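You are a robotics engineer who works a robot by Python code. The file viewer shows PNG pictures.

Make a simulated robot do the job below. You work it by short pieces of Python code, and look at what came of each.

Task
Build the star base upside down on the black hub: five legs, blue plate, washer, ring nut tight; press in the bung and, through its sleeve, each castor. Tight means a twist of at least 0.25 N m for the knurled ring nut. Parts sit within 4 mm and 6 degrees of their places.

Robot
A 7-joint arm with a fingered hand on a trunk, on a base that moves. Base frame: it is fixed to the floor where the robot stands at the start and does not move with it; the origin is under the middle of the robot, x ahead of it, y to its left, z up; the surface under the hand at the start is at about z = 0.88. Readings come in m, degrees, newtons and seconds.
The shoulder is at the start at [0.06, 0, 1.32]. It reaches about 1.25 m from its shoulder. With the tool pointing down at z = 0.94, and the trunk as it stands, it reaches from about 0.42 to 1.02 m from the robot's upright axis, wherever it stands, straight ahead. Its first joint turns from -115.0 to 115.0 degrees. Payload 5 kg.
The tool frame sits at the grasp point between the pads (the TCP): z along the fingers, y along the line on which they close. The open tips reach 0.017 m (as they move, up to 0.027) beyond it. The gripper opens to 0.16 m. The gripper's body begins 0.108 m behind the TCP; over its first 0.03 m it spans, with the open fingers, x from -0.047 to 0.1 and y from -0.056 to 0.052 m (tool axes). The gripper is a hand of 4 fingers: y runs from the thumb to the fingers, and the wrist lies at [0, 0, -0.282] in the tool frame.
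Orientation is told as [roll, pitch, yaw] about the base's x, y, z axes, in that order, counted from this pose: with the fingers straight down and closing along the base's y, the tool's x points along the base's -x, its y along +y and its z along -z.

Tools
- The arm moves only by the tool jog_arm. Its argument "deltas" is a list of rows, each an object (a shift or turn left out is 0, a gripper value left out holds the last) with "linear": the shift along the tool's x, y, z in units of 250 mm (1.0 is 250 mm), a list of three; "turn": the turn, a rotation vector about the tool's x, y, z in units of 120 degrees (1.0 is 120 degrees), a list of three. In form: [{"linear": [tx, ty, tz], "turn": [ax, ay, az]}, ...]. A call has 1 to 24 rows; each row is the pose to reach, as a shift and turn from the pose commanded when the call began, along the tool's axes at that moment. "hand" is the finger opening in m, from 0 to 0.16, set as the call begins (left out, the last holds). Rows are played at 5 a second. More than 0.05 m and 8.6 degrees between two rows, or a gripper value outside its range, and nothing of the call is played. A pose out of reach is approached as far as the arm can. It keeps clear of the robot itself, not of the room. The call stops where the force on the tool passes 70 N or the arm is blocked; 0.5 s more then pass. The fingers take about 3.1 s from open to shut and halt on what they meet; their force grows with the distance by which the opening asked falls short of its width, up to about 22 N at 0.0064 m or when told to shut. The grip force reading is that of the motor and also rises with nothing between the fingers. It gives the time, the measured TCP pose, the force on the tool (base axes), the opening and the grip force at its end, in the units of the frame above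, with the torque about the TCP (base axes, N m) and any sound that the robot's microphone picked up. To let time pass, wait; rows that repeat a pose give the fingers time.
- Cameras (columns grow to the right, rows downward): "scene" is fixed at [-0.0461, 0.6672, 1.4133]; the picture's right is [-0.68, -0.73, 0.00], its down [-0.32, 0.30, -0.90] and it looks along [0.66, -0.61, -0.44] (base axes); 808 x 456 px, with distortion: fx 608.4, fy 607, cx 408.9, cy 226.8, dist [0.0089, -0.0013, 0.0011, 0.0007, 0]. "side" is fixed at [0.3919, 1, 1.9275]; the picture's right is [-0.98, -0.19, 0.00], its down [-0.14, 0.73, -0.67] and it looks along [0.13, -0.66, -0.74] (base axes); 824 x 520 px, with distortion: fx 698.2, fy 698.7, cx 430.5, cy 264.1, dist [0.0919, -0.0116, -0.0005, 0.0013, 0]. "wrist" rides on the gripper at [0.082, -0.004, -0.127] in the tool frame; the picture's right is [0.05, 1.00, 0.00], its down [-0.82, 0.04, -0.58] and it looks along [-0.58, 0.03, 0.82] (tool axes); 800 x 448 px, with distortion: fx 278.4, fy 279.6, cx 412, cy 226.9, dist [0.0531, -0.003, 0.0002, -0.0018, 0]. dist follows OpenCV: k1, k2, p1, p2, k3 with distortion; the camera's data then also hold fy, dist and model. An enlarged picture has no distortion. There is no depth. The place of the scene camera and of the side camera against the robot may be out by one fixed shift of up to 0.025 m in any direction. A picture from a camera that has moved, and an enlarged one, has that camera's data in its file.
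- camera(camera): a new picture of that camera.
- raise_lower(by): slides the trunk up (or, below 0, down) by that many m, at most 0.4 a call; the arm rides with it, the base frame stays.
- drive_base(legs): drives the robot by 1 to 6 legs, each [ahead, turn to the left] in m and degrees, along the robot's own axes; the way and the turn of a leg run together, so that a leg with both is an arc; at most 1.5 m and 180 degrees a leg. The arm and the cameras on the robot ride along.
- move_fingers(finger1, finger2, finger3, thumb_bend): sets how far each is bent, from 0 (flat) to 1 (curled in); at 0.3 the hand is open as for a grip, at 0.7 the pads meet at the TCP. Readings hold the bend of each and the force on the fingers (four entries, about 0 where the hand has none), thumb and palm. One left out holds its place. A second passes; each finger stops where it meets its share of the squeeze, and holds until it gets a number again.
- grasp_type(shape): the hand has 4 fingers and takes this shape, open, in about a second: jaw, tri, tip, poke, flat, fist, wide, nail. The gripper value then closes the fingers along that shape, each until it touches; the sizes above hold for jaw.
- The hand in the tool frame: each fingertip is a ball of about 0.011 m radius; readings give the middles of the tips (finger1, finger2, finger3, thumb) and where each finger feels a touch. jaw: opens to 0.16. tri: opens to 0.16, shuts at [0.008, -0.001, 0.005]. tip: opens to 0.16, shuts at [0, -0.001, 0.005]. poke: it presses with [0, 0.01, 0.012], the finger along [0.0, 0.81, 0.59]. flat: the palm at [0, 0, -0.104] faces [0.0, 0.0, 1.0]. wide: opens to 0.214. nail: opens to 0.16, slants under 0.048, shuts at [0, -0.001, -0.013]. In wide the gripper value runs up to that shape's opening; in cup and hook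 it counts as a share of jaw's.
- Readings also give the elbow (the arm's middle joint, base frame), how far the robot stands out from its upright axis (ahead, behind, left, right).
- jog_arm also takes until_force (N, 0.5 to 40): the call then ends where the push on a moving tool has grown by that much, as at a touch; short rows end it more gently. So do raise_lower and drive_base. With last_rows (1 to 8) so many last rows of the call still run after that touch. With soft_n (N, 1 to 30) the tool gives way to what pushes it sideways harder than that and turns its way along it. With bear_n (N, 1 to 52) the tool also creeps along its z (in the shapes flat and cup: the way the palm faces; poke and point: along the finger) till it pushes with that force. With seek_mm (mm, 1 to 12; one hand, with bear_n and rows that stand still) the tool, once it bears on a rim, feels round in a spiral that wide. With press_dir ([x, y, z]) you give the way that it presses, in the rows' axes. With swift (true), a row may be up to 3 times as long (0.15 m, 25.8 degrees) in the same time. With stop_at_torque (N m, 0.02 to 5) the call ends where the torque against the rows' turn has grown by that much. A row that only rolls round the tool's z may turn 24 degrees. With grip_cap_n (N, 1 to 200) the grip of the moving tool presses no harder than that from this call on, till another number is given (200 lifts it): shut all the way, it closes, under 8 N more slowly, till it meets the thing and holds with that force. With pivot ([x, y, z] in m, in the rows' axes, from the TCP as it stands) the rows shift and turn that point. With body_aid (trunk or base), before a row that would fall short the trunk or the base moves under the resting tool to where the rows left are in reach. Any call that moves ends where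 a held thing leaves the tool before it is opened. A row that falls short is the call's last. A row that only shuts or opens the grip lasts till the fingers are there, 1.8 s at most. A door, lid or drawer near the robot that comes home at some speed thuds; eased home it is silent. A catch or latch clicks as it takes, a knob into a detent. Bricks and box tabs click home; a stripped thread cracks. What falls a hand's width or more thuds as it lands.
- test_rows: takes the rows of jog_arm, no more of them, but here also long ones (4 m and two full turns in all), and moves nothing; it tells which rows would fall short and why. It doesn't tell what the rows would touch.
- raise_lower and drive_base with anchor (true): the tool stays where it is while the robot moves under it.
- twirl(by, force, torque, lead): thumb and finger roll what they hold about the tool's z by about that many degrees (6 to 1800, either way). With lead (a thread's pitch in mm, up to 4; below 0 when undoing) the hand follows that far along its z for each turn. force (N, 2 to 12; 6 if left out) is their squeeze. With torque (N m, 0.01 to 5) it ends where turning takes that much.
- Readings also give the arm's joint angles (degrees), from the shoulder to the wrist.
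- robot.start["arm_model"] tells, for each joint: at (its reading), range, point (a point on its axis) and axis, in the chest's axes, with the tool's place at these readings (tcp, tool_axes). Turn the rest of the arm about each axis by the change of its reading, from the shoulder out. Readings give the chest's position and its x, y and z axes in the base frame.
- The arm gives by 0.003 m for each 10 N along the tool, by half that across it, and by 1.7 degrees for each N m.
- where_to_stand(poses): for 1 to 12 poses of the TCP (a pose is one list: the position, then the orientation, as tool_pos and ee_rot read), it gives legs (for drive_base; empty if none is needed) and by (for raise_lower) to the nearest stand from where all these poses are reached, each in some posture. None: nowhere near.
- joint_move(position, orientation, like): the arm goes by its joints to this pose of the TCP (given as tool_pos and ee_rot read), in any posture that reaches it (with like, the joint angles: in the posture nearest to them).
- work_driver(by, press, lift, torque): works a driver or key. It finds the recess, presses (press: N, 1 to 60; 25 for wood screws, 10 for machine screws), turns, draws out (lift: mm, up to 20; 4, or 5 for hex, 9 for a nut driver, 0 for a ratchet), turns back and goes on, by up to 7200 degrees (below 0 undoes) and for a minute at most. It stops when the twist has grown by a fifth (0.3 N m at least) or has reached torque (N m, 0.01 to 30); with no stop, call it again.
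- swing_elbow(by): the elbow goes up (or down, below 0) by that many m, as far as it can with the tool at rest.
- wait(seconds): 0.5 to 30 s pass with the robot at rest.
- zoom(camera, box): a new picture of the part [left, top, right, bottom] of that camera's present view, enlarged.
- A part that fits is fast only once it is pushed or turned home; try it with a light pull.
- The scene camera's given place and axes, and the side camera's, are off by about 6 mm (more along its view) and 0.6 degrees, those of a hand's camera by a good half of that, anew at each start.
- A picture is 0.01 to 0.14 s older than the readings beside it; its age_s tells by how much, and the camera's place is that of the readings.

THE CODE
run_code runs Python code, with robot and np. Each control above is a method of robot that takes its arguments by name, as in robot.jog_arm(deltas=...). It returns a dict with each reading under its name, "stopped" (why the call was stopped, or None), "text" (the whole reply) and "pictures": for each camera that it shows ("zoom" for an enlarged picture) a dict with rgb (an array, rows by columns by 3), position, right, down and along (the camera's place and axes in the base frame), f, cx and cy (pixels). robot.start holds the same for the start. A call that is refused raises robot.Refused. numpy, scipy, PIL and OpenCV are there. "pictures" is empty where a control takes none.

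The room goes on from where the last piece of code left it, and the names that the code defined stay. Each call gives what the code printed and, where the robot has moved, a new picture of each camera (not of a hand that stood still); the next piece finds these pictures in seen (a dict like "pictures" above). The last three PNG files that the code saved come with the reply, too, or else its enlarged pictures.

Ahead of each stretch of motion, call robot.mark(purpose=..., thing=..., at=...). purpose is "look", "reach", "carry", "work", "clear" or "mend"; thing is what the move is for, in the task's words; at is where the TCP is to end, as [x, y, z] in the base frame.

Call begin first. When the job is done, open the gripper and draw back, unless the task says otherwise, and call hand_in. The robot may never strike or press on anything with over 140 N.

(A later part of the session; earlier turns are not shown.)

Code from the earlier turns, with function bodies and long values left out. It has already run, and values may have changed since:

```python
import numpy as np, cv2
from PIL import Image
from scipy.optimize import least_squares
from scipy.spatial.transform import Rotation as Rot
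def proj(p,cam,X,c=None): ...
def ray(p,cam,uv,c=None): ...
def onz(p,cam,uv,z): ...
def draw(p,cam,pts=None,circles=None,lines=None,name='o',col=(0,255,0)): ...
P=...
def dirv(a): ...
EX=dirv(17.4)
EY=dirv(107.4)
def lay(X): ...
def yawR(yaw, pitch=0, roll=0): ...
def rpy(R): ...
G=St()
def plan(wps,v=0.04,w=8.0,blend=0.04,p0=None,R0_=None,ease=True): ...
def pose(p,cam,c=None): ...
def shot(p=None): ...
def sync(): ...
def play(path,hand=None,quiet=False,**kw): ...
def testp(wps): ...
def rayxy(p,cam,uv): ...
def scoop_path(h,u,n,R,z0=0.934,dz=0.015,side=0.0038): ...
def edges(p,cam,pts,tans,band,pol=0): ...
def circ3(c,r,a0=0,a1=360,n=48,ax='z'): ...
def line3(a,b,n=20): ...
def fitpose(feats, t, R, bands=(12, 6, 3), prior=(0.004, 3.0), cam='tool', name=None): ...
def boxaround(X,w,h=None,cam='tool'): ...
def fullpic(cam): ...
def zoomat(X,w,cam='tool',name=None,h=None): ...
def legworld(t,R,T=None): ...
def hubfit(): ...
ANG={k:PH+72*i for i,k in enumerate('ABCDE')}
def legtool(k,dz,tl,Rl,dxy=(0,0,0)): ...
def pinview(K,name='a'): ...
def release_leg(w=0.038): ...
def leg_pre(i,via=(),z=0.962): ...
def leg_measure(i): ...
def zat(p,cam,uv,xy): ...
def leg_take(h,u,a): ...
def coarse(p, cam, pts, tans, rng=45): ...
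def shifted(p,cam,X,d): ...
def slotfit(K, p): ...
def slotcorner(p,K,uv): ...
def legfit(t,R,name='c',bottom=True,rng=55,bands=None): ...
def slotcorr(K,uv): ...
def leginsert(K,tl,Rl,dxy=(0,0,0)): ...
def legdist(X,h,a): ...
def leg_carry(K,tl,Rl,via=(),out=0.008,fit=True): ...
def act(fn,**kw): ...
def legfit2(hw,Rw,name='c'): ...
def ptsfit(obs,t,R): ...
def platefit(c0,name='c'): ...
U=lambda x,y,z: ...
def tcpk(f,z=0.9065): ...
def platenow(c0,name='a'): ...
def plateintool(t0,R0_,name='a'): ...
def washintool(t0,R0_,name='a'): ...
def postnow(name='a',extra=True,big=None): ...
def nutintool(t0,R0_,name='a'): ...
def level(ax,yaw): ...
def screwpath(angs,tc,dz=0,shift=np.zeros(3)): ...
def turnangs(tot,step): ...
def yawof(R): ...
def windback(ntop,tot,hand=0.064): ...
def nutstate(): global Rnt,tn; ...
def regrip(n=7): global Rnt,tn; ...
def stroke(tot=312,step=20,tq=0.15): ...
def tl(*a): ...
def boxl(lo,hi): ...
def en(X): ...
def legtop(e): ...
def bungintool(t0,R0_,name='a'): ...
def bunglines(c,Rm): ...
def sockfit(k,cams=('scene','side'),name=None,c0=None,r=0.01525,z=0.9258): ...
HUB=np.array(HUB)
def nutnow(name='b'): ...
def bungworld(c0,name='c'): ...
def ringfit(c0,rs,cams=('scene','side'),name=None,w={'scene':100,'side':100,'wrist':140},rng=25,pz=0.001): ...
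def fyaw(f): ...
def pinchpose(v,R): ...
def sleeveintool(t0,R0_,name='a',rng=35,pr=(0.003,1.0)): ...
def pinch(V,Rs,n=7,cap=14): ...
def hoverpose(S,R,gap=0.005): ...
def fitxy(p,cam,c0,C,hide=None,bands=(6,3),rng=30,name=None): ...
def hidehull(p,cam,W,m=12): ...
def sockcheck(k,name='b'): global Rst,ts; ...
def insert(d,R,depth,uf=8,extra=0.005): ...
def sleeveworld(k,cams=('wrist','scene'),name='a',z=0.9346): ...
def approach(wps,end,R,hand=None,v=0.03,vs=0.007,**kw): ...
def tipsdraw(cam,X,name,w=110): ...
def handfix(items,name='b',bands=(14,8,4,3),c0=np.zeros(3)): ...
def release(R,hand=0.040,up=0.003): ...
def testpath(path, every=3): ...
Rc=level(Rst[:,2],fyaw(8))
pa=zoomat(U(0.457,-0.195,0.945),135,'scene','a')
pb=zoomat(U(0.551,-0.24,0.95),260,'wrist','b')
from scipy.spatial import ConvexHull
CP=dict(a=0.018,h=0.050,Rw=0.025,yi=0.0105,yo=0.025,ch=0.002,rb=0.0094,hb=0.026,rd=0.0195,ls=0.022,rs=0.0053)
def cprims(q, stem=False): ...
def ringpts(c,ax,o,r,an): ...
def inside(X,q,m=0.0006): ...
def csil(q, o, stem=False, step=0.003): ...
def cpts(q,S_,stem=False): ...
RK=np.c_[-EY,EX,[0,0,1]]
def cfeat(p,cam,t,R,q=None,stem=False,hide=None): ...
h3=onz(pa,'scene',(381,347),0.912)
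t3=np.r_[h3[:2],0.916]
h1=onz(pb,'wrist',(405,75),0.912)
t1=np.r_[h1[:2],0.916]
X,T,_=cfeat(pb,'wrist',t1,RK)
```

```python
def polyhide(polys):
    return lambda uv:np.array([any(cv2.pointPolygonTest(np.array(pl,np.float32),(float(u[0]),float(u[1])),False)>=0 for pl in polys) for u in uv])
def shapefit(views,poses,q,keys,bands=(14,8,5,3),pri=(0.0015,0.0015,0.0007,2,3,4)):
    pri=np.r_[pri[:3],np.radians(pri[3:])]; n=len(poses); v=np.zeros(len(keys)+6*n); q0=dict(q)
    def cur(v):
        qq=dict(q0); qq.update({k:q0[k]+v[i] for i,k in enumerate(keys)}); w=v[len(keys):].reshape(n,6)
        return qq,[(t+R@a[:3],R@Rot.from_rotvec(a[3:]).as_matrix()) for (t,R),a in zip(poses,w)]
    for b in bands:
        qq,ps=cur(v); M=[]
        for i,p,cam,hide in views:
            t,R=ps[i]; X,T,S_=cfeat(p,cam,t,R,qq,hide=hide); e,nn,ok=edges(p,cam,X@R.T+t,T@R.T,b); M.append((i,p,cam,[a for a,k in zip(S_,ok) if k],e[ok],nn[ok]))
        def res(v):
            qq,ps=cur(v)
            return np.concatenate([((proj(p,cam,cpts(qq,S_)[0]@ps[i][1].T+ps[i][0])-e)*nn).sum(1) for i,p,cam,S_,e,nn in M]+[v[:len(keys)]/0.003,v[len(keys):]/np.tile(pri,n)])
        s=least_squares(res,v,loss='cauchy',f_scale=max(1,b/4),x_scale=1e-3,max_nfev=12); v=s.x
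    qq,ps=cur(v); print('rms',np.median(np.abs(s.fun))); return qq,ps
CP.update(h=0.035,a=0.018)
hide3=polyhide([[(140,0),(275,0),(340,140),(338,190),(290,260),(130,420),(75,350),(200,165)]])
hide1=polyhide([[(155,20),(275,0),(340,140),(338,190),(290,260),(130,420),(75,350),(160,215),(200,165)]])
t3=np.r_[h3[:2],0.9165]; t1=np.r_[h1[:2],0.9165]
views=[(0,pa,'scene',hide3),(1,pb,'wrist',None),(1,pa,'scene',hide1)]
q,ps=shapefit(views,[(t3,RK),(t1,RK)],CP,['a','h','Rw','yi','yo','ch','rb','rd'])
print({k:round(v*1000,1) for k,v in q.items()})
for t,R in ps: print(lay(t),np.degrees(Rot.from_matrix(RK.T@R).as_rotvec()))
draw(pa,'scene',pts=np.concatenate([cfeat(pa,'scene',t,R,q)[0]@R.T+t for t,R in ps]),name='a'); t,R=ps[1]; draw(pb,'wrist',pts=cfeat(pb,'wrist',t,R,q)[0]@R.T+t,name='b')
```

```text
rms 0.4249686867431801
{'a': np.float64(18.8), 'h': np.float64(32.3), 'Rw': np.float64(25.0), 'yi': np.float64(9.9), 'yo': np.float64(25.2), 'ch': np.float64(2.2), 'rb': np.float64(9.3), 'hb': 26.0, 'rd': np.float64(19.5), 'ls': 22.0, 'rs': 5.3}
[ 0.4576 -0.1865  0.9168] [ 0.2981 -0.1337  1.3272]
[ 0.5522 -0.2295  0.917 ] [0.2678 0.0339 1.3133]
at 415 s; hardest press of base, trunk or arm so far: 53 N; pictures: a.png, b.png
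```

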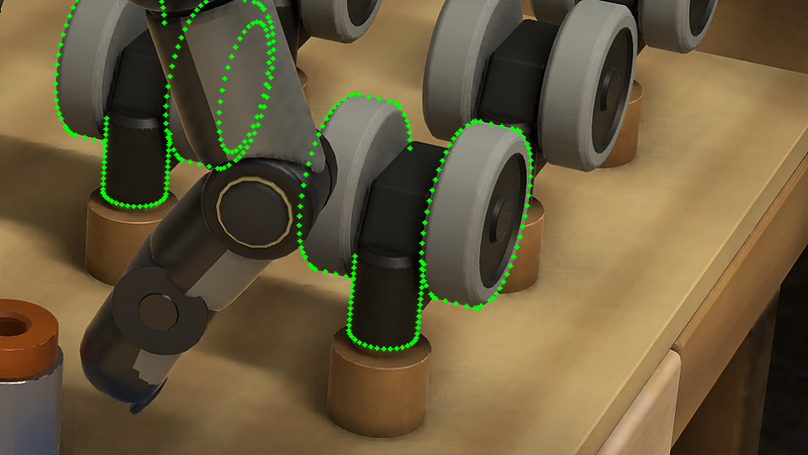

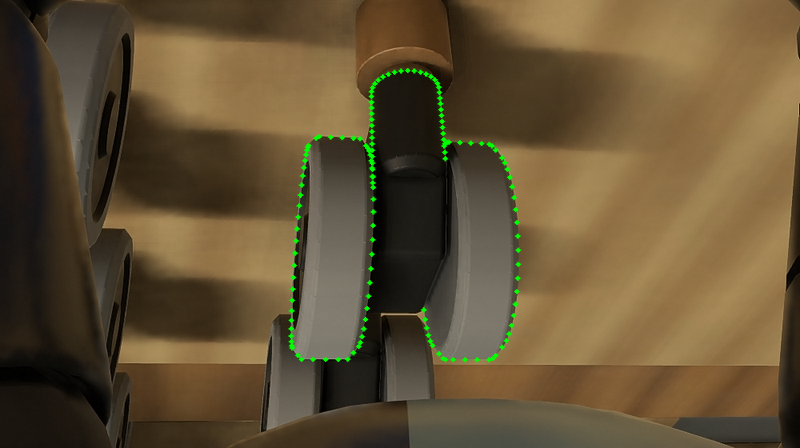

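```python
CP={k:float(v) for k,v in q.items()}; CP['ls']=0.0245
K={'3':ps[0],'1':ps[1]}
for p_,R_,r_ in G.log[-45:]:
    print(r_['t'],np.round(lay(np.array(r_['tool_pos'])),3),r_['ee_rot'],r_['joint angles'],r_['elbow'],r_['width'])
t,R=shot().T(); pp=zoomat(t+[0,0,0.04],150,'scene')
L=[np.array([[0,y,-0.11],[0,y,0.02]])@R.T+t for y in np.arange(-0.08,0.081,0.02)]+[np.array([[0,-0.08,z],[0,0.08,z]])@R.T+t for z in np.arange(-0.1,0.021,0.02)]
draw(pp,'scene',lines=L,name='a'); print(G.r['fingertips'])
```

```text
299.2 [0.669 0.077 0.964] [-0.1, 0.1, 146.4] [-49.5, 49.4, -29.9, 109.9, 44.4, 32.7, 113.3] [0.3383, 0.2913, 1.6176] 0.038
300.1 [0.669 0.078 0.965] [-0.1, 0.2, 145.5] [-49.6, 49.4, -29.9, 110.0, 44.7, 32.6, 113.8] [0.3383, 0.2913, 1.6176] 0.1601
304.4 [0.701 0.045 1.006] [0.0, -0.1, -65.5] [-21.0, 42.7, 2.8, 106.1, -3.8, 31.3, 1.8] [0.4077, 0.1334, 1.6597] 0.0426
308.4 [ 0.822 -0.075  0.953] [0.2, -4.2, 67.7] [10.9, 61.8, 35.9, 86.1, -42.1, 43.4, -117.6] [0.5119, -0.0628, 1.5263] 0.0426
310.9 [ 0.823 -0.075  0.919] [0.1, -4.2, 67.4] [10.0, 64.4, 34.4, 85.1, -43.1, 41.5, -117.1] [0.5239, -0.0584, 1.5051] 0.0427
312.1 [ 0.824 -0.074  0.914] [4.9, -3.4, 65.2] [11.0, 67.1, 36.3, 81.0, -39.6, 46.9, -119.4] [0.5282, -0.0638, 1.4821] 0.0417
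314.6 [ 0.821 -0.075  0.915] [5.2, -3.3, 65.7] [11.1, 67.3, 36.6, 80.8, -39.5, 47.5, -120.1] [0.5285, -0.0682, 1.4822] 0.0283
318.9 [0.671 0.079 0.996] [4.9, -3.5, -19.5] [-17.3, 40.8, 10.6, 114.4, -17.0, 20.2, -30.0] [0.4014, 0.1127, 1.6715] 0.0283
321.4 [0.671 0.081 0.985] [4.7, -3.4, -20.0] [-18.2, 41.8, 9.8, 114.1, -17.1, 19.3, -29.1] [0.4035, 0.1217, 1.6651] 0.0283
324.3 [0.67  0.081 1.005] [0.2, -0.3, -24.8] [-18.5, 41.3, 10.3, 110.5, -14.1, 29.1, -26.7] [0.4016, 0.1197, 1.6665] 0.0413
325.6 [0.672 0.08  1.003] [0.2, -0.3, -24.8] [-18.4, 41.7, 10.2, 110.1, -14.2, 29.0, -26.8] [0.4021, 0.1231, 1.6647] 0.0166
328.8 [0.672 0.079 0.998] [-0.1, -0.3, -24.7] [-18.8, 42.3, 9.9, 109.7, -14.4, 29.1, -26.5] [0.4056, 0.1231, 1.6582] 0.0
331.2 [0.671 0.081 0.984] [4.6, -0.1, -24.7] [-15.6, 42.7, 12.0, 112.4, -13.5, 22.7, -28.7] [0.4148, 0.1088, 1.6601] 0.0429
333.2 [0.67  0.081 0.985] [4.5, -0.1, -24.7] [-15.6, 42.6, 12.0, 112.4, -13.6, 22.7, -28.7] [0.4119, 0.1081, 1.6603] 0.0279
334.5 [0.671 0.081 0.988] [4.5, -0.1, -24.7] [-15.5, 42.5, 12.1, 112.4, -13.5, 23.0, -28.7] [0.4143, 0.1052, 1.6626] 0.0281
336.2 [0.672 0.081 0.99 ] [4.6, -0.1, -24.7] [-15.5, 42.3, 12.2, 112.4, -13.4, 23.1, -28.7] [0.4124, 0.1069, 1.6624] 0.0411
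340.2 [0.433 0.08  0.921] [3.0, 0.0, -87.2] [-33.4, 41.7, -0.2, 142.2, 12.8, -6.6, 17.6] [0.3647, 0.201, 1.6656] 0.0412
342.1 [0.435 0.082 0.921] [3.0, 0.0, -87.2] [-33.7, 41.7, -0.2, 142.0, 13.0, -6.5, 17.7] [0.363, 0.2039, 1.6659] 0.0227
344.8 [0.448 0.148 0.96 ] [4.7, -0.3, -37.7] [-39.1, 36.3, 0.9, 140.1, -8.2, -1.1, -4.3] [0.3176, 0.2092, 1.6971] 0.0227
347.4 [0.449 0.147 0.936] [4.7, -0.4, -37.1] [-39.7, 39.8, 0.3, 139.3, -8.4, -3.8, -4.6] [0.3307, 0.2288, 1.6755] 0.0227
349.5 [0.45  0.149 0.938] [4.7, -0.3, -37.1] [-39.7, 39.5, 0.3, 139.3, -8.4, -3.5, -4.5] [0.332, 0.2228, 1.6786] 0.0403
350.9 [0.452 0.151 0.959] [0.2, 0.1, -37.2] [-39.0, 37.0, 1.7, 136.6, -8.2, 6.4, -4.4] [0.3204, 0.2126, 1.6951] 0.0401
353.6 [0.451 0.15  0.958] [0.2, 0.1, -37.2] [-39.0, 37.1, 1.6, 136.8, -8.2, 6.0, -4.4] [0.3209, 0.2124, 1.6936] 0.0
355.8 [0.452 0.151 0.954] [0.1, 0.1, -37.2] [-39.1, 37.7, 1.5, 136.6, -8.2, 5.7, -4.3] [0.3223, 0.2159, 1.6945] 0.0
359.4 [0.436 0.037 0.919] [4.5, -35.9, -72.4] [-82.3, 58.5, -34.7, 134.6, -5.0, 12.9, 43.0] [0.1445, 0.4372, 1.5516] 0.0395
361.3 [0.433 0.037 0.92 ] [4.6, -35.9, -72.3] [-82.5, 58.5, -34.7, 134.9, -4.9, 12.6, 43.0] [0.1435, 0.4362, 1.5515] 0.0228
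366.2 [0.888 0.153 0.961] [3.0, -36.0, 16.7] [-59.1, 63.4, -40.0, 97.8, -60.5, -21.9, 6.8] [0.3239, 0.3807, 1.5106] 0.0224
368.6 [0.891 0.15  0.937] [3.0, -36.0, 16.7] [-58.9, 66.2, -40.2, 96.6, -57.3, -22.8, 5.2] [0.3223, 0.3876, 1.4909] 0.0224
370.7 [0.89  0.149 0.939] [3.0, -36.0, 16.7] [-58.8, 65.8, -40.1, 96.7, -57.7, -22.8, 5.2] [0.3283, 0.3875, 1.4958] 0.0398
375.6 [ 0.435 -0.016  0.918] [3.1, 0.2, -57.6] [-52.5, 51.3, -37.1, 143.7, -68.9, -30.7, 62.3] [0.3325, 0.3123, 1.6094] 0.0398
377.4 [ 0.434 -0.014  0.921] [3.1, 0.2, -57.6] [-53.5, 51.0, -37.7, 143.9, -69.6, -30.9, 63.3] [0.3211, 0.3127, 1.6074] 0.0225
381.4 [0.667 0.31  0.962] [5.2, 1.2, -57.4] [-76.4, 58.2, -42.7, 101.9, -118.3, -40.1, 146.7] [0.1915, 0.42, 1.5582] 0.0225
383.7 [0.671 0.31  0.937] [5.2, 1.2, -57.4] [-75.2, 60.3, -41.2, 100.9, -116.5, -38.8, 145.5] [0.2046, 0.4269, 1.5416] 0.0226
385.8 [0.671 0.313 0.938] [5.3, 1.2, -57.4] [-75.4, 60.1, -41.4, 101.1, -116.5, -38.9, 145.6] [0.2026, 0.427, 1.5425] 0.04
390.3 [ 0.436 -0.063  0.921] [3.2, 0.1, -37.3] [-38.9, 48.0, -31.4, 142.9, -70.9, -26.4, 34.0] [0.3812, 0.2301, 1.6274] 0.0406
392.1 [ 0.434 -0.062  0.92 ] [3.2, 0.1, -37.3] [-39.0, 48.0, -31.5, 143.2, -70.4, -26.6, 33.5] [0.3843, 0.2303, 1.6279] 0.0244
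395.9 [ 0.81  -0.104  0.96 ] [3.2, -0.2, -27.4] [-36.6, 63.1, -41.7, 87.8, -124.5, -49.3, 90.3] [0.4465, 0.2521, 1.5219] 0.0243
398.0 [ 0.81  -0.106  0.937] [3.3, -0.3, -27.4] [-35.8, 64.8, -40.8, 87.6, -123.1, -47.9, 89.2] [0.4513, 0.2463, 1.5069] 0.0243
399.0 [ 0.808 -0.109  0.937] [3.4, -0.3, -27.3] [-35.6, 64.7, -40.8, 87.7, -123.0, -47.9, 88.8] [0.4547, 0.2499, 1.5041] 0.0238
401.1 [ 0.809 -0.109  0.94 ] [3.3, -0.3, -27.3] [-35.7, 64.4, -41.0, 87.9, -123.2, -48.0, 88.9] [0.4557, 0.2485, 1.5075] 0.0397
405.9 [ 0.433 -0.111  0.921] [3.1, 0.0, -22.5] [-25.0, 45.4, -25.0, 141.7, -74.2, -21.1, 13.0] [0.4142, 0.145, 1.6435] 0.0397
407.7 [ 0.433 -0.109  0.922] [3.1, 0.0, -22.5] [-25.3, 45.2, -24.9, 141.8, -74.1, -21.0, 13.1] [0.413, 0.1461, 1.6441] 0.0219
410.6 [ 0.537 -0.112  0.961] [4.0, 0.1, -64.4] [-34.8, 44.1, -33.3, 131.2, -102.7, -24.1, 89.4] [0.3809, 0.1926, 1.6548] 0.0219
412.6 [ 0.533 -0.108  0.936] [4.0, 0.1, -64.4] [-32.9, 46.0, -30.3, 131.2, -96.9, -22.4, 84.2] [0.3976, 0.1928, 1.6401] 0.0218
414.7 [ 0.533 -0.106  0.94 ] [4.1, 0.1, -64.4] [-33.1, 45.6, -30.4, 131.5, -97.0, -22.3, 84.3] [0.3915, 0.1917, 1.644] 0.0391
[[0.0297, 0.1248, -0.0147], [-0.0004, 0.0298, 0.006], [-0.0307, 0.1248, -0.0152], [0.0005, -0.032, 0.0042]]
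at 415 s; hardest press of base, trunk or arm so far: 53 N; pictures: a.png
```

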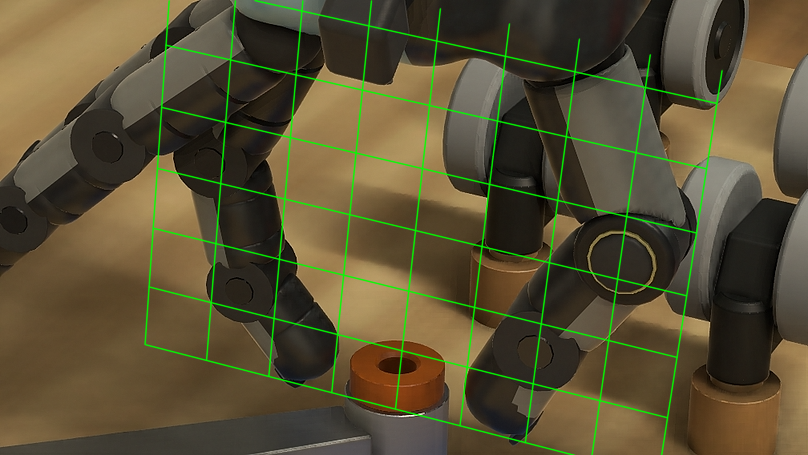

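```python
def handcaps(r=None):
    r=r or G.r; f1,f2,f3,th=[np.array(a) for a in r['fingertips']]; C=[]
    def chain(ps,rs):
        for i in range(len(ps)-1): C.append((np.array(ps[i],float),np.array(ps[i+1],float),max(rs[i],rs[i+1]) if i else rs[1]))
    chain([th,[0,th[1]-0.011,-0.013],[0,-0.066+0.65*(th[1]+0.032),-0.048],[0,-0.043,-0.105]],[0.012,0.0135,0.018,0.017])
    for f in (f1,f2,f3):
        if f[1]<0.07: chain([f,[f[0],f[1]+0.018,-0.014],[f[0],0.063+0.6*(f[1]-0.030),-0.055],[f[0],0.04,-0.105]],[0.011,0.0125,0.0145,0.0135])
        else:
            b=np.array([f[0],0.04,-0.105]); n=np.array([0,0.7,-0.7]); k=max(0,(0.125-f[1]))*0.35+0.004
            chain([f,f+(b-f)*0.21+n*k*0.7,f+(b-f)*0.52+n*k,b],[0.011,0.0125,0.0145,0.0135])
    C.append((np.array([0,-0.02,-0.135]),np.array([0,0.02,-0.135]),0.040)); C.append((np.array([0,0,-0.15]),np.array([0,0,-0.33]),0.04)); C.append((np.array([0.05,0,-0.135]),np.array([0.095,0,-0.138]),0.02))
    return C
def occl(X,o,caps,m=0.0015):
    s=np.linspace(0,1,160)[None,:,None]; D=o-X; L=np.linalg.norm(D,axis=1)[:,None]; Q=X[:,None]+s*(D/L*np.minimum(L-0.035,0.45))[:,None]; h=np.zeros(len(X),bool)
    for a,b,r_ in caps:
        u=np.clip((Q-a)@(b-a)/((b-a)@(b-a)),0,1); h|=(np.linalg.norm(Q-a-u[...,None]*(b-a),axis=2)<r_+m).any(1)
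    return h
def worldcaps():
    t,R=shot().T(); return [(t+R@a,t+R@b,r_) for a,b,r_ in handcaps()]
def castorfit(t,R,cams=('wrist','scene','side'),stem=False,name='a',pri=(0.003,0.003,0.003,3,3,3),rng=25,others=(),bands=(8,4,3),hide=None,zc=0.018):
    # cams ('tool',): pose in the tool frame; else in the world
    F=[]; sh0=[]
    for cam in cams:
        cc=t+R@[0.010,0,zc]; w={'tool':330,'wrist':330,'scene':150,'side':140}[cam]
        if cam in('wrist','tool'): w=int(np.clip(278*0.15/np.linalg.norm(pose(None if cam=='tool' else zoomat(cc,330,cam),cam)[1]-cc),130,420))
        p=zoomat(cc,w,cam); X,T,_=cfeat(p,cam,t,R,stem=stem); W=X@R.T+t; o=pose(p,cam)[1]
        caps=(handcaps() if cam=='tool' else worldcaps())
        if cam in('tool','wrist'): caps=caps[:-1]
        k=~occl(W,o,caps)
        for t2,R2 in others:
            s=np.linspace(0.002,0.25,200); D=o-W; D/=np.linalg.norm(D,axis=1)[:,None]; k&=~inside((W[:,None]+s[None,:,None]*D[:,None]-t2)@R2,CP,m=-0.001).any(1)
        if hide is not None: k&=~hide(W)
        if k.sum()>8: F.append((p,(X[k],T[k]),cam))
    t1=t.copy()
    if rng:
        obs=[]
        for p,(X,T),cam in F:
            cc=t+R@X.mean(0); sh=coarse(p,cam,X@R.T+t,T@R.T,rng=rng); o,d_=ray(p,cam,proj(p,cam,cc)[0]+sh); obs.append((o,d_,cc))
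        A=np.eye(3)*0.03; b=np.zeros(3)
        for o,d_,cc in obs: M=np.eye(3)-np.outer(d_,d_); A+=M; b+=M@(o-cc)
        t1=t+np.linalg.solve(A,b)
    t2,R2,rms=fitpose(F,t1,R.copy(),bands=bands,prior=list(pri),name=name)
    return t2,R2,rms
def crot(R,R0_=RK): return np.round(np.degrees(Rot.from_matrix(R0_.T@R).as_rotvec()),1)
CG=np.array([0.005,0,0.040]); TG=np.array([0,-0.001,0.005])
def castorgrasp(t,R,pitch=0):
    f=np.degrees(np.arctan2(R[:,1]@EY,R[:,1]@EX)); Rg=yawR(fyaw(f),pitch,-1.4); return t+R@CG-Rg@TG,Rg
gs,Rs=castorgrasp(*K['1']); print(lay(gs),rpy(Rs))
sync(); G.R=Rc; p0=G.p.copy()
wps=[(p0+[0,0,0.045]+0.005*EX,Rc,0.03),(gs+0.02*EY+[0,0,0.038],Rs,0.025),(gs,Rs)]
path=plan(wps,v=0.02); testpath(path,1); print(len(path))
pp=zoomat(t,300,'scene'); X=np.array([a+(b-a)*s for a,b,r_ in worldcaps() for s in (0,0.5,1)]); draw(pp,'scene',pts=X,name='a')
```

```text
[ 0.553  -0.2345  0.9621] [  1.4      0.     -71.2868]
every row is in reach
12
at 415 s; hardest press of base, trunk or arm so far: 53 N; pictures: scene, wrist, side, a.png
```

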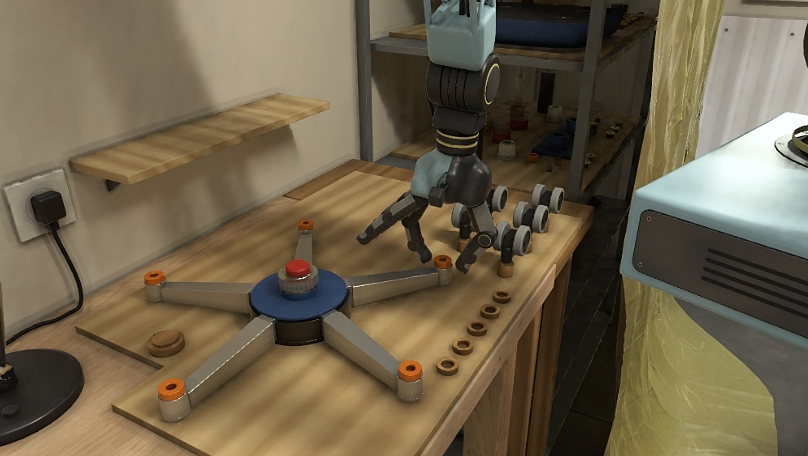

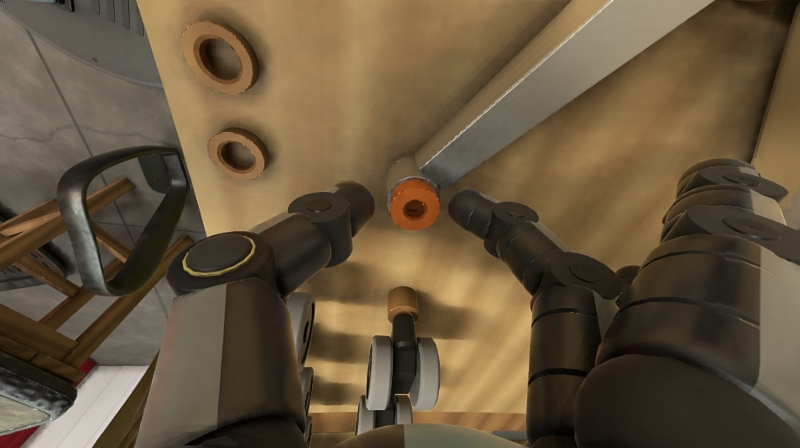

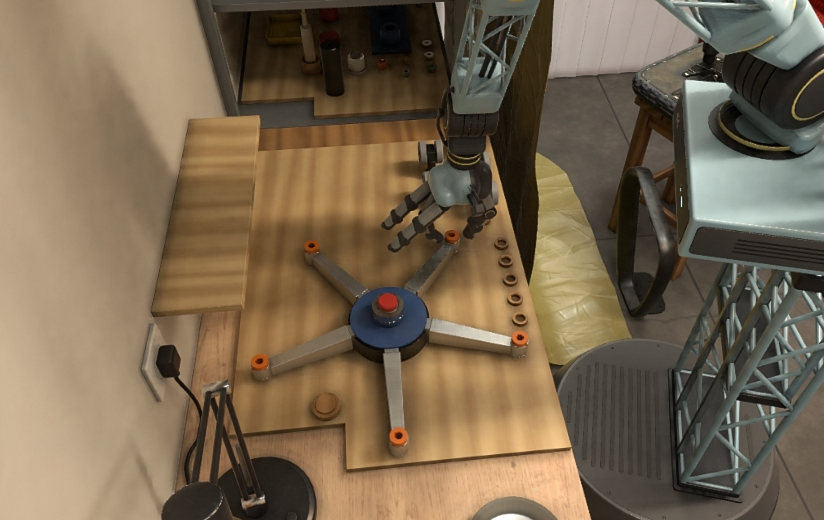

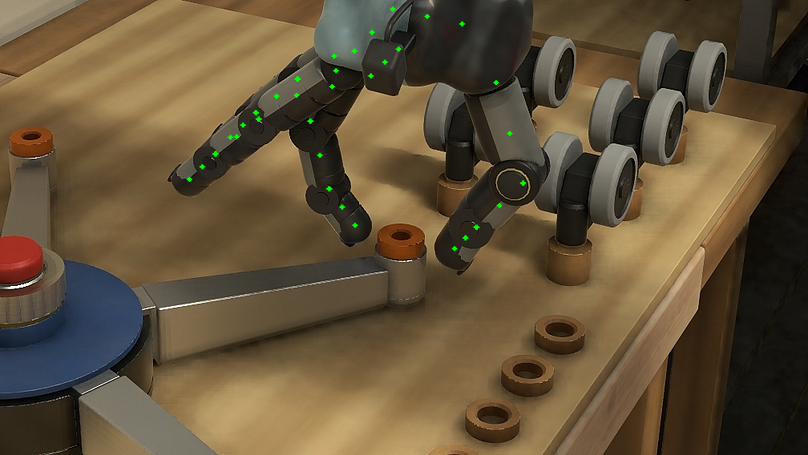

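```python
def ccloud(t,R,stem=True):
    an=np.linspace(0,2*np.pi,36,endpoint=False); X=[]
    for s in (1,-1):
        c=np.array([CP['a'],0,CP['h']])
        for o,r_ in ((0.010,0.023),(0.0125,0.025),(0.018,0.025),(0.023,0.025),(0.0252,0.023),(0.0252,0.016),(0.0252,0.008)): X.append(ringpts(c,1,s*o,r_,an))
    for z in np.arange(0,0.046,0.005): X.append(ringpts(np.zeros(3),2,z,0.0093,an[::3]))
    if stem:
        for z in np.arange(-CP['ls'],0,0.005): X.append(ringpts(np.zeros(3),2,z,0.0055,an[::4]))
    return np.concatenate(X)@R.T+t
def basecloud():
    X=[]; an=np.linspace(0,2*np.pi,24,endpoint=False)
    for k,a in ANG.items():
        for s in np.arange(0.06,0.225,0.005):
            for w in (-0.012,0,0.012): X.append([np.r_[(HUB[:2]+s*dirv(a)[:2]+w*dirv(a+90)[:2]),np.interp(s,[0.06,0.22],[0.933,0.9215])]])
        for z,r_ in ((0.926,0.0155),(0.9355,0.0137),(0.9355,0.007)): X.append(ringpts(np.r_[P['s'+k][:2],0],2,z,r_,an))
    for z,r_ in ((0.9356,0.0677),(0.9356,0.055),(0.9356,0.04),(0.966,0.0276),(0.95,0.0276),(0.98,0.015),(0.98,0.005)): X.append(ringpts(np.r_[HUB[:2],0],2,z,r_,np.linspace(0,6.28,48)))
    return np.concatenate(X)
def shelfcloud():
    X=[U(0.886,y,z) for y in np.arange(-0.314,0.1712,0.004) for z in (1.085,1.098)]+[U(x,y,z) for x in np.arange(0.886,1.0,0.004) for y in (0.171,-0.314) for z in (1.085,1.098)]+[U(x,y,1.085) for x in np.arange(0.886,0.96,0.01) for y in np.arange(-0.2,0.171,0.01)]
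    return np.array(X)
def fakecaps(w,idle=0.125):
    C=handcaps({'fingertips':[[0.03,idle,np.interp(idle,[0.095,0.108,0.125],[0.004,-0.001,-0.015])],[0,0.0105+w/2,0.006],[-0.03,idle,np.interp(idle,[0.095,0.108,0.125],[0.004,-0.001,-0.015])],[0,-0.0125-w/2,0.004]]})
    C[-1]=(np.array([0.05,0,-0.135]),np.array([0.095,0,-0.137]),0.024); C.append((np.array([-0.046,0,-0.142]),np.array([0,0,-0.142]),0.024))
    C+=[(np.array([0.012,y,-0.125]),np.array([-0.012,y,-0.125]),0.03) for y in (-0.03,0.03)]
    C+=[(np.array([0,y,0.015]),np.array([0,y,0.010]),0.004) for y in (0.0105+w/2+0.002,-0.0125-w/2-0.002)]
    return C
def clearance(path,w,obs,idle=0.125,held=None):
    C=fakecaps(w,idle); out={}
    from scipy.spatial import cKDTree
    for nm,X in obs.items():
        best=(9,0,0); tr=cKDTree(X) if held is not None else None
        for i,(p_,R_) in enumerate(path):
            Q=(X-p_)@R_
            for j,(a,b,r_) in enumerate(C):
                u=np.clip((Q-a)@(b-a)/((b-a)@(b-a)),0,1); dd=np.linalg.norm(Q-a-u[:,None]*(b-a),axis=1).min()-r_
                if dd<best[0]: best=(dd,i,j)
            if held is not None:
                dd=tr.query(ccloud(p_+R_@held[0],R_@held[1]))[0].min()
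                if dd<best[0]: best=(dd,i,'held')
        out[nm]='%.0f mm row %d part %s'%(best[0]*1000,best[1],best[2])
    print(out)
R13=K['1'][1]
for k,xy in (('2',(0.542,-0.323)),('4',(0.445,-0.272)),('5',(0.445,-0.364))): K[k]=(U(*xy,0.917),R13)
OB={'K'+k:ccloud(*v) for k,v in K.items()}; OB['base']=basecloud(); OB['shelf']=shelfcloud()
fine=plan(wps,v=0.005,w=2); clearance(fine,0.062,OB)
```

```text
{'K3': '4 mm row 38 part 1', 'K1': '4 mm row 35 part 0', 'K2': '69 mm row 38 part 1', 'K4': '28 mm row 38 part 1', 'K5': '109 mm row 38 part 1', 'base': '10 mm row 0 part 6', 'shelf': '208 mm row 27 part 9'}
at 415 s; hardest press of base, trunk or arm so far: 53 N; pictures: none, as the robot has not moved
```

```python
robot.mark(purpose='reach',thing='castor',at=gs.tolist())
path=plan([(p0+[0,0,0.045]+0.005*EX,Rc,0.03),(gs+0.015*EY+[0,0,0.040],Rs,0.025),(gs+[0,0,0.012],Rs)],v=0.02,ease=True)[:-1]
path+=plan([(gs,Rs)],v=0.006,p0=path[-1][0],R0_=Rs)
r=play(path,hand=0.062)
t1,R1,rms=castorfit(*K['1'],cams=('wrist',),name='a',pri=(0.003,0.003,0.0003,0.5,0.5,3)); t,R=shot().T()
print(lay(t1),crot(R1),rms,'correct',1000*(t1+R1@CG-(t+R@TG)))
```

```text
t 418.4 stop: None | pos [0.598, -0.058, 0.9599] rot [1.7, 0.2, -71.1] | F [0.5, -0.4, -0.7] T [0.05, 0.02, -0.01] | w 0.0613 grip 0.1 ff [0.0, 0.0, 0.1, 0.0, 0.0, 0.1]
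   > joints allow a turn about the tool's z of: [80.0, -310.0]
   > hardest press of base, trunk or arm so far: 53 N
   > stops so far: 1
[ 0.551  -0.2284  0.9169] [0.4 0.7 1.2] 0.5115337153661964 correct [-0.9959 -0.0249  0.8891]
at 418 s; hardest press of base, trunk or arm so far: 53 N; pictures: scene, wrist, side, a.png
```

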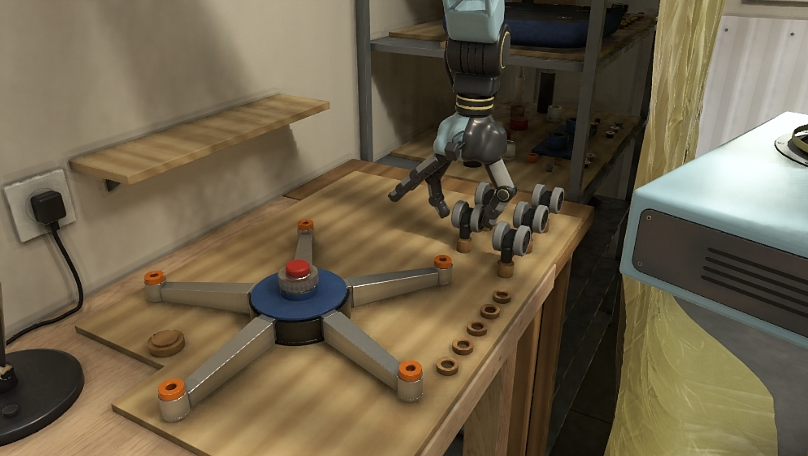

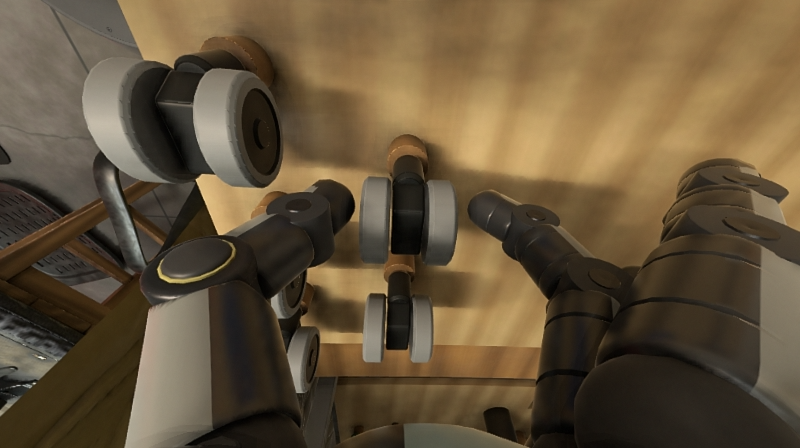

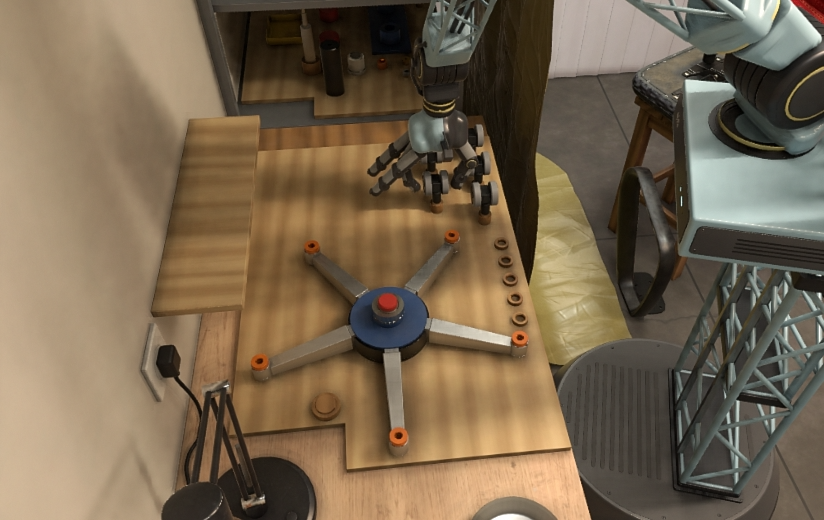

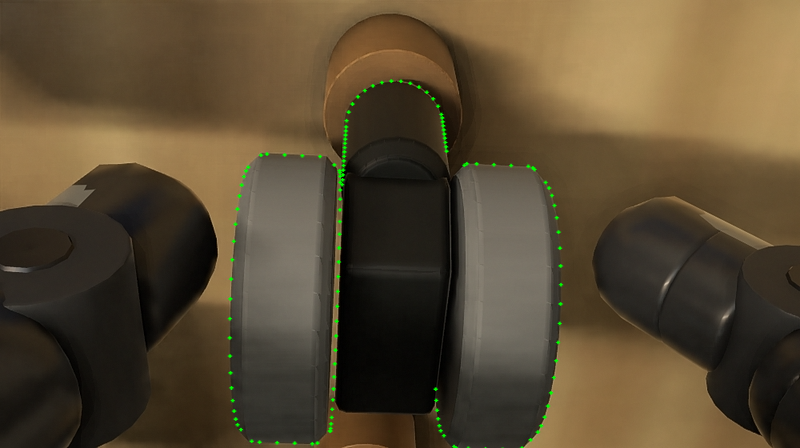

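```python
def viewof(i,k,cam,w):
    t,R=K[k]; p=zoomat(t+R@[0.010,0,0.022],w,cam); caps=worldcaps(); caps=caps[:-1] if cam=='wrist' else caps; o=pose(p,cam)[1]
    X,T,_=cfeat(p,cam,t,R); W=X@R.T+t; h=occl(W,o,caps,m=0.003)
    for k2,(t2,R2) in K.items():
        if k2!=k:
            s=np.linspace(0.002,0.25,200); D=o-W; D/=np.linalg.norm(D,axis=1)[:,None]; h|=inside((W[:,None]+s[None,:,None]*D[:,None]-t2)@R2,CP,m=-0.002).any(1)
    uh=proj(p,cam,W[h]) if h.any() else np.zeros((0,2))
    return (i,p,cam,(lambda uv:np.array([len(uh)>0 and np.linalg.norm(uh-u,axis=1).min()<14 for u in uv])))
views=[viewof(0,'3','wrist',380),viewof(0,'3','scene',135),viewof(0,'3','side',138),viewof(1,'1','wrist',330),viewof(1,'1','scene',135),viewof(1,'1','side',138)]
q,ps=shapefit(views,[K['3'],K['1']],CP,['a','h','Rw','yi','yo','ch','rb','rd'],bands=(12,7,4,3),pri=(0.0015,0.0015,0.0007,0.7,0.7,4))
print({k:round(float(v)*1000,1) for k,v in q.items()})
for t_,R_ in ps: print(lay(t_),crot(R_))
ims=[draw(p,cam,pts=cfeat(p,cam,*ps[i],q,hide=h)[0]@ps[i][1].T+ps[i][0],name=None)[:448,:800] for i,p,cam,h in views]
Image.fromarray(np.vstack(ims[:3])).save('a.png'); Image.fromarray(np.vstack(ims[3:])).save('b.png')
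```

```text
rms 0.5865621788810075
{'a': 17.8, 'h': 32.8, 'Rw': 24.8, 'yi': 10.3, 'yo': 24.6, 'ch': 1.8, 'rb': 9.4, 'hb': 26.0, 'rd': 18.5, 'ls': 24.5, 'rs': 5.3}
[ 0.4569 -0.1845  0.9182] [ 0.3 -0.6  0.8]
[ 0.5519 -0.2295  0.9176] [-0.1  0.5  0.7]
at 418 s; hardest press of base, trunk or arm so far: 53 N; pictures: a.png, b.png
```

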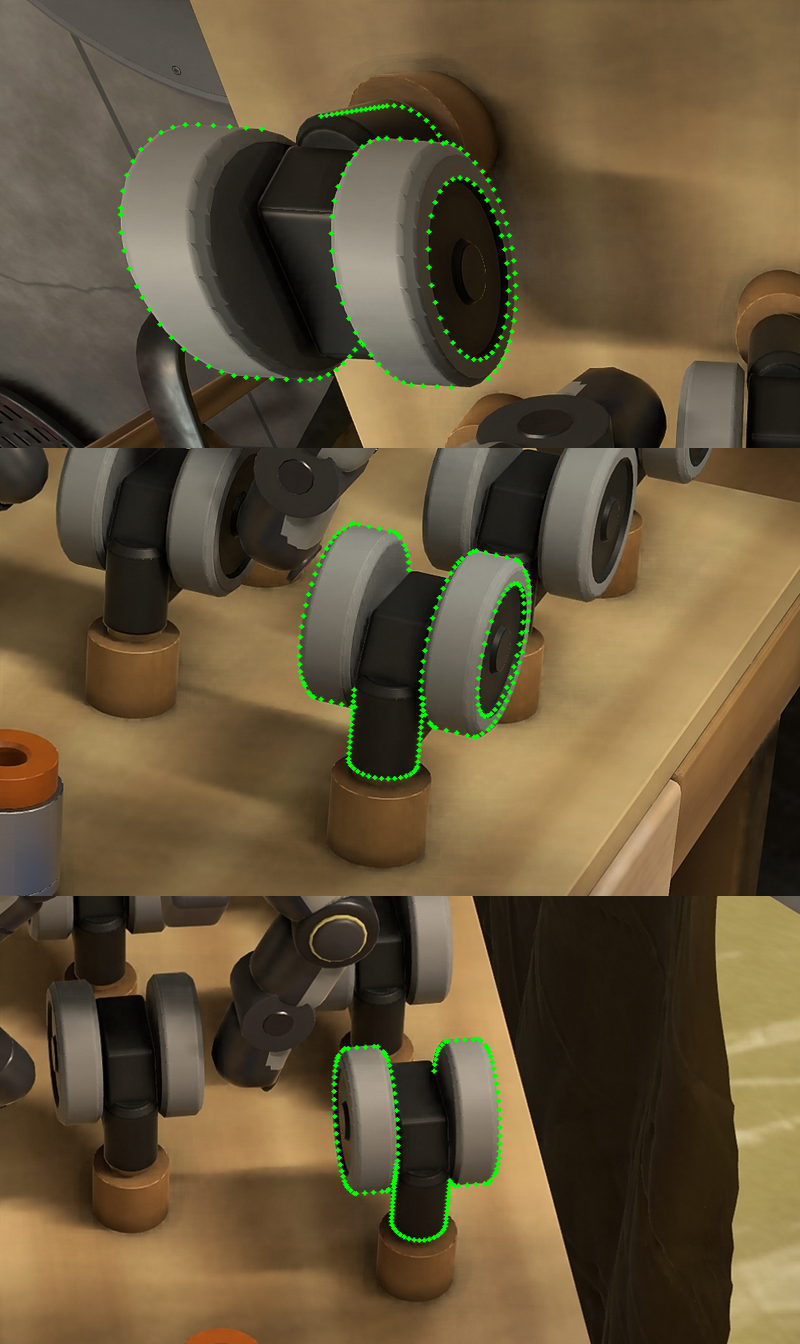

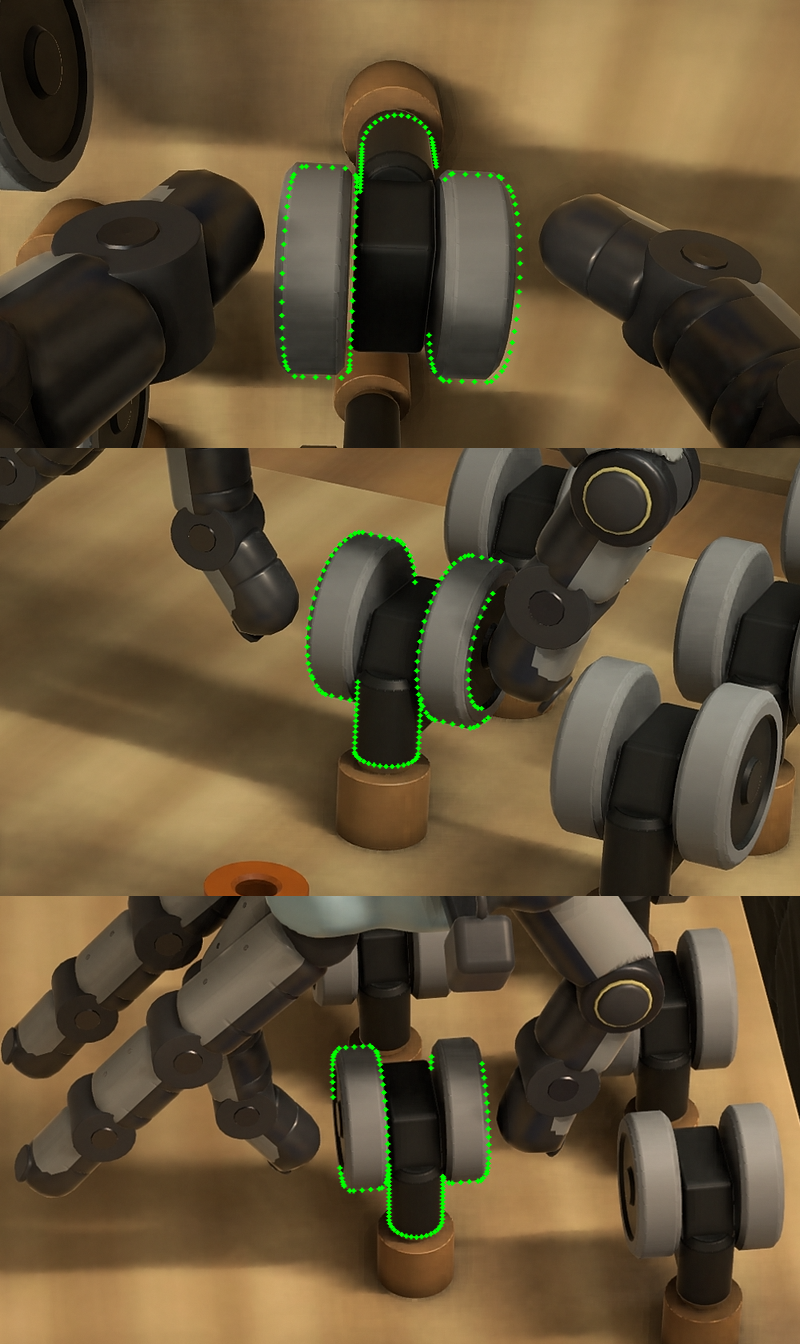

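```python
CP.update(a=0.018,h=0.0325,Rw=0.0249,yi=0.0102,yo=0.025,ch=0.002,rb=0.0094,rd=0.019)
K['3']=(ps[0][0],RK@Rot.from_euler('z',1.0,degrees=True).as_matrix())
def castorpinch(k,Rs,n=8):
    t1,R1,rms=castorfit(*K[k],cams=('wrist',),name='b',pri=(0.003,0.003,0.0003,0.5,0.5,3)); t,R=shot().T(); d=t1+R1@CG-(t+R@TG)
    print(lay(t1),crot(R1),'rms %.2f'%rms,'correct',1000*d)
    if np.linalg.norm(d)>0.006 or rms>1.0: print('fit doubtful'); return None
    sync(); G.R=Rs
    r=play([(G.p+d*0.6,Rs)]+[(G.p+d,Rs)]*(n-1),hand=0.030,grip_cap_n=200); print(r['fingertips'])
    t,R=shot().T(); tc,Rct,rms=castorfit((t1-t)@R,R.T@R1,cams=('tool',),name='a',pri=(0.003,0.003,0.003,2,1,2))
    print('in tool',tc,'axis',Rct[:,2],'contact',(TG-tc)@Rct,'rms %.2f'%rms); return tc,Rct
tc,Rct=castorpinch('1',Rs)
```

```text
[ 0.5507 -0.2281  0.9177] [-0.   1.9  0.6] rms 0.25 correct [-0.8561 -0.536   1.585 ]
t 420.4 stop: None | pos [0.5981, -0.0588, 0.9637] rot [1.7, 0.2, -71.1] | F [0.3, -0.6, -0.6] T [-0.01, -0.03, 0.0] | w 0.0437 grip 22.4 ff [0.0, 21.3, 0.0, 0.0, 21.2, 0.1]
   > mean force: [0.13, 0.04, -0.07]
   > touch: [-, [0.0, 0.0251, 0.006], -, [-0.0003, -0.0245, 0.0045]]
   > joints allow a turn about the tool's z of: [80.0, -310.0]
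   > hardest press of base, trunk or arm so far: 53 N
   > stops so far: 1
[[0.0302, 0.0966, 0.0037], [-0.0002, 0.0319, 0.0059], [-0.0306, 0.0983, 0.0035], [-0.0006, -0.0346, 0.0038]]
in tool [ 0.0072 -0.0018  0.0447] axis [-0.0212  0.0359 -0.9991] contact [ 0.0064 -0.0005  0.0398] rms 0.25
at 420 s; hardest press of base, trunk or arm so far: 53 N; pictures: scene, wrist, side, b.png, a.png
```

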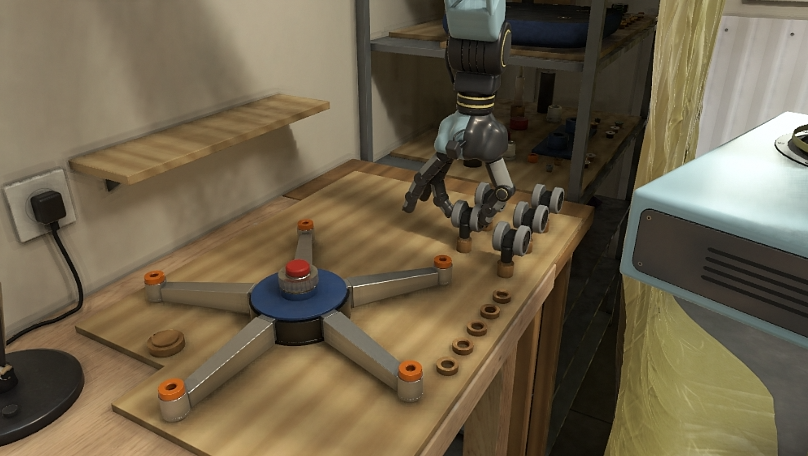

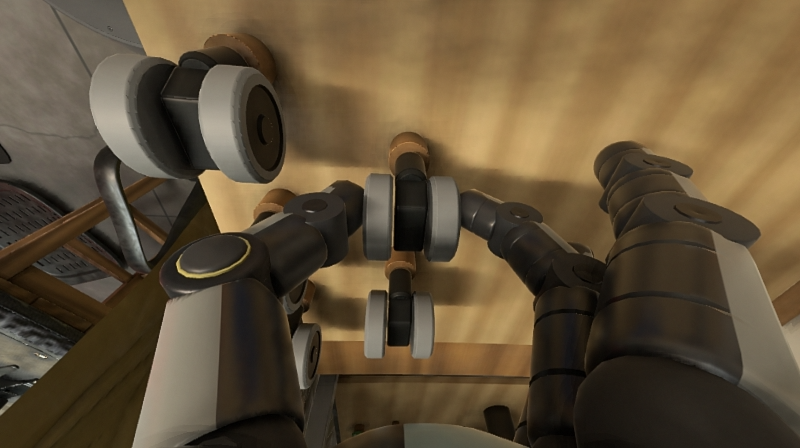

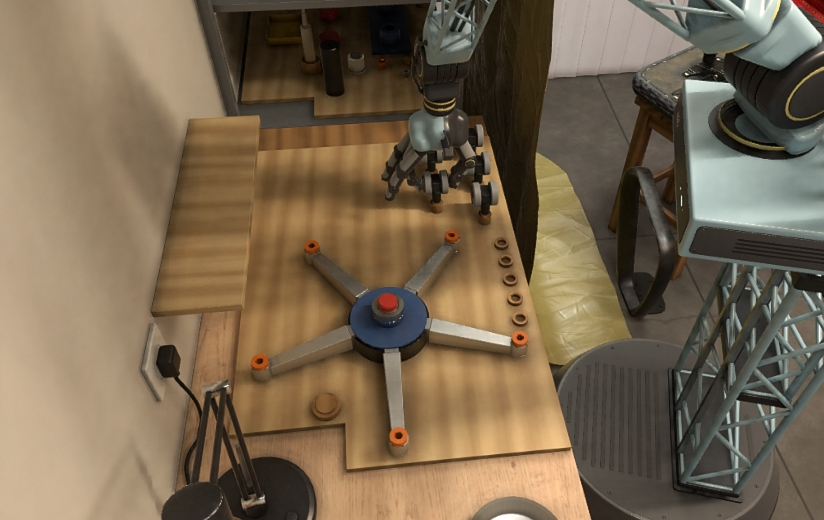

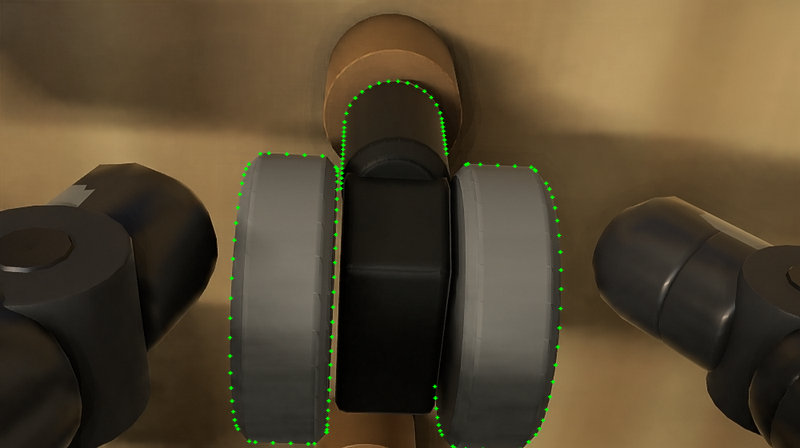

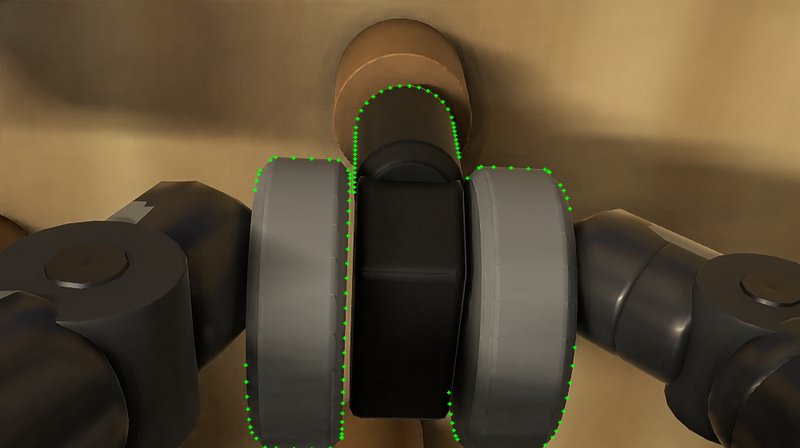

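```python
ZS=0.9353
def chover(k,R,gap=0.006): return np.r_[P['s'+k][:2],ZS+gap]-R@(tc-Rct[:,2]*CP['ls'])
sync(); G.R=Rs; p0=G.p.copy(); del OB['K1']
Rc=level(Rct[:,2],fyaw(20)); hp=chover('B',Rc); print(lay(hp),rpy(Rc))
wps=[(p0+[0,0,0.028],Rs,0.004),(p0+[0,0,0.075],Rs,0.04),(U(0.585,0.12,1.04),Rc,0.15),(hp+[0,0,0.025],Rc,0.02),(hp,Rc)]
path=plan([wps[0]],v=0.01,ease=True)[:-1]; path+=plan(wps[1:],v=0.035,p0=path[-1][0],R0_=Rs)
clearance(path[:-3],0.046,OB,idle=0.097,held=(tc,Rct)); print(len(path))
if testpath(path,2):
    robot.mark(purpose='carry',thing='castor',at=hp.tolist())
    r=play(path)
    tc2,Rct2,rms=castorfit(tc,Rct,cams=('tool',),name='a',pri=(0.003,0.003,0.003,2,3,2)); print(tc2,Rct2[:,2],rms)
    S=np.r_[P['sB'][:2],ZS]; zoomat(S+[0,0,0.03],150,'scene','b'); zoomat(S+[0,0,0.02],140,'side','c')
```

```text
[0.6731 0.3055 1.0106] [  2.0585  -1.2125 -52.6218]
{'K3': '12 mm row 0 part 1', 'K2': '42 mm row 0 part held', 'K4': '33 mm row 0 part 1', 'K5': '105 mm row 0 part held', 'base': '37 mm row 8 part held', 'shelf': '152 mm row 19 part 10'}
24
every row is in reach
t 425.7 stop: None | pos [0.5454, 0.494, 1.0116] rot [2.2, -0.9, -52.2] | F [0.8, -0.4, -1.2] T [0.05, -0.01, 0.01] | w 0.0432 grip 21.9 ff [0.0, 20.8, 0.1, 0.0, 20.8, 0.0]
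   > touch: [-, [0.0002, 0.0248, 0.006], -, [-0.001, -0.0254, 0.0045]]
   > joints allow a turn about the tool's z of: [30.0, -340.0]
   > hardest press of base, trunk or arm so far: 53 N
   > stops so far: 1
[ 0.0074 -0.0018  0.0446] [-0.0278  0.0363 -0.999 ] 0.2879530073021574
at 426 s; hardest press of base, trunk or arm so far: 53 N; pictures: scene, wrist, side, a.png, b.png, c.png
```

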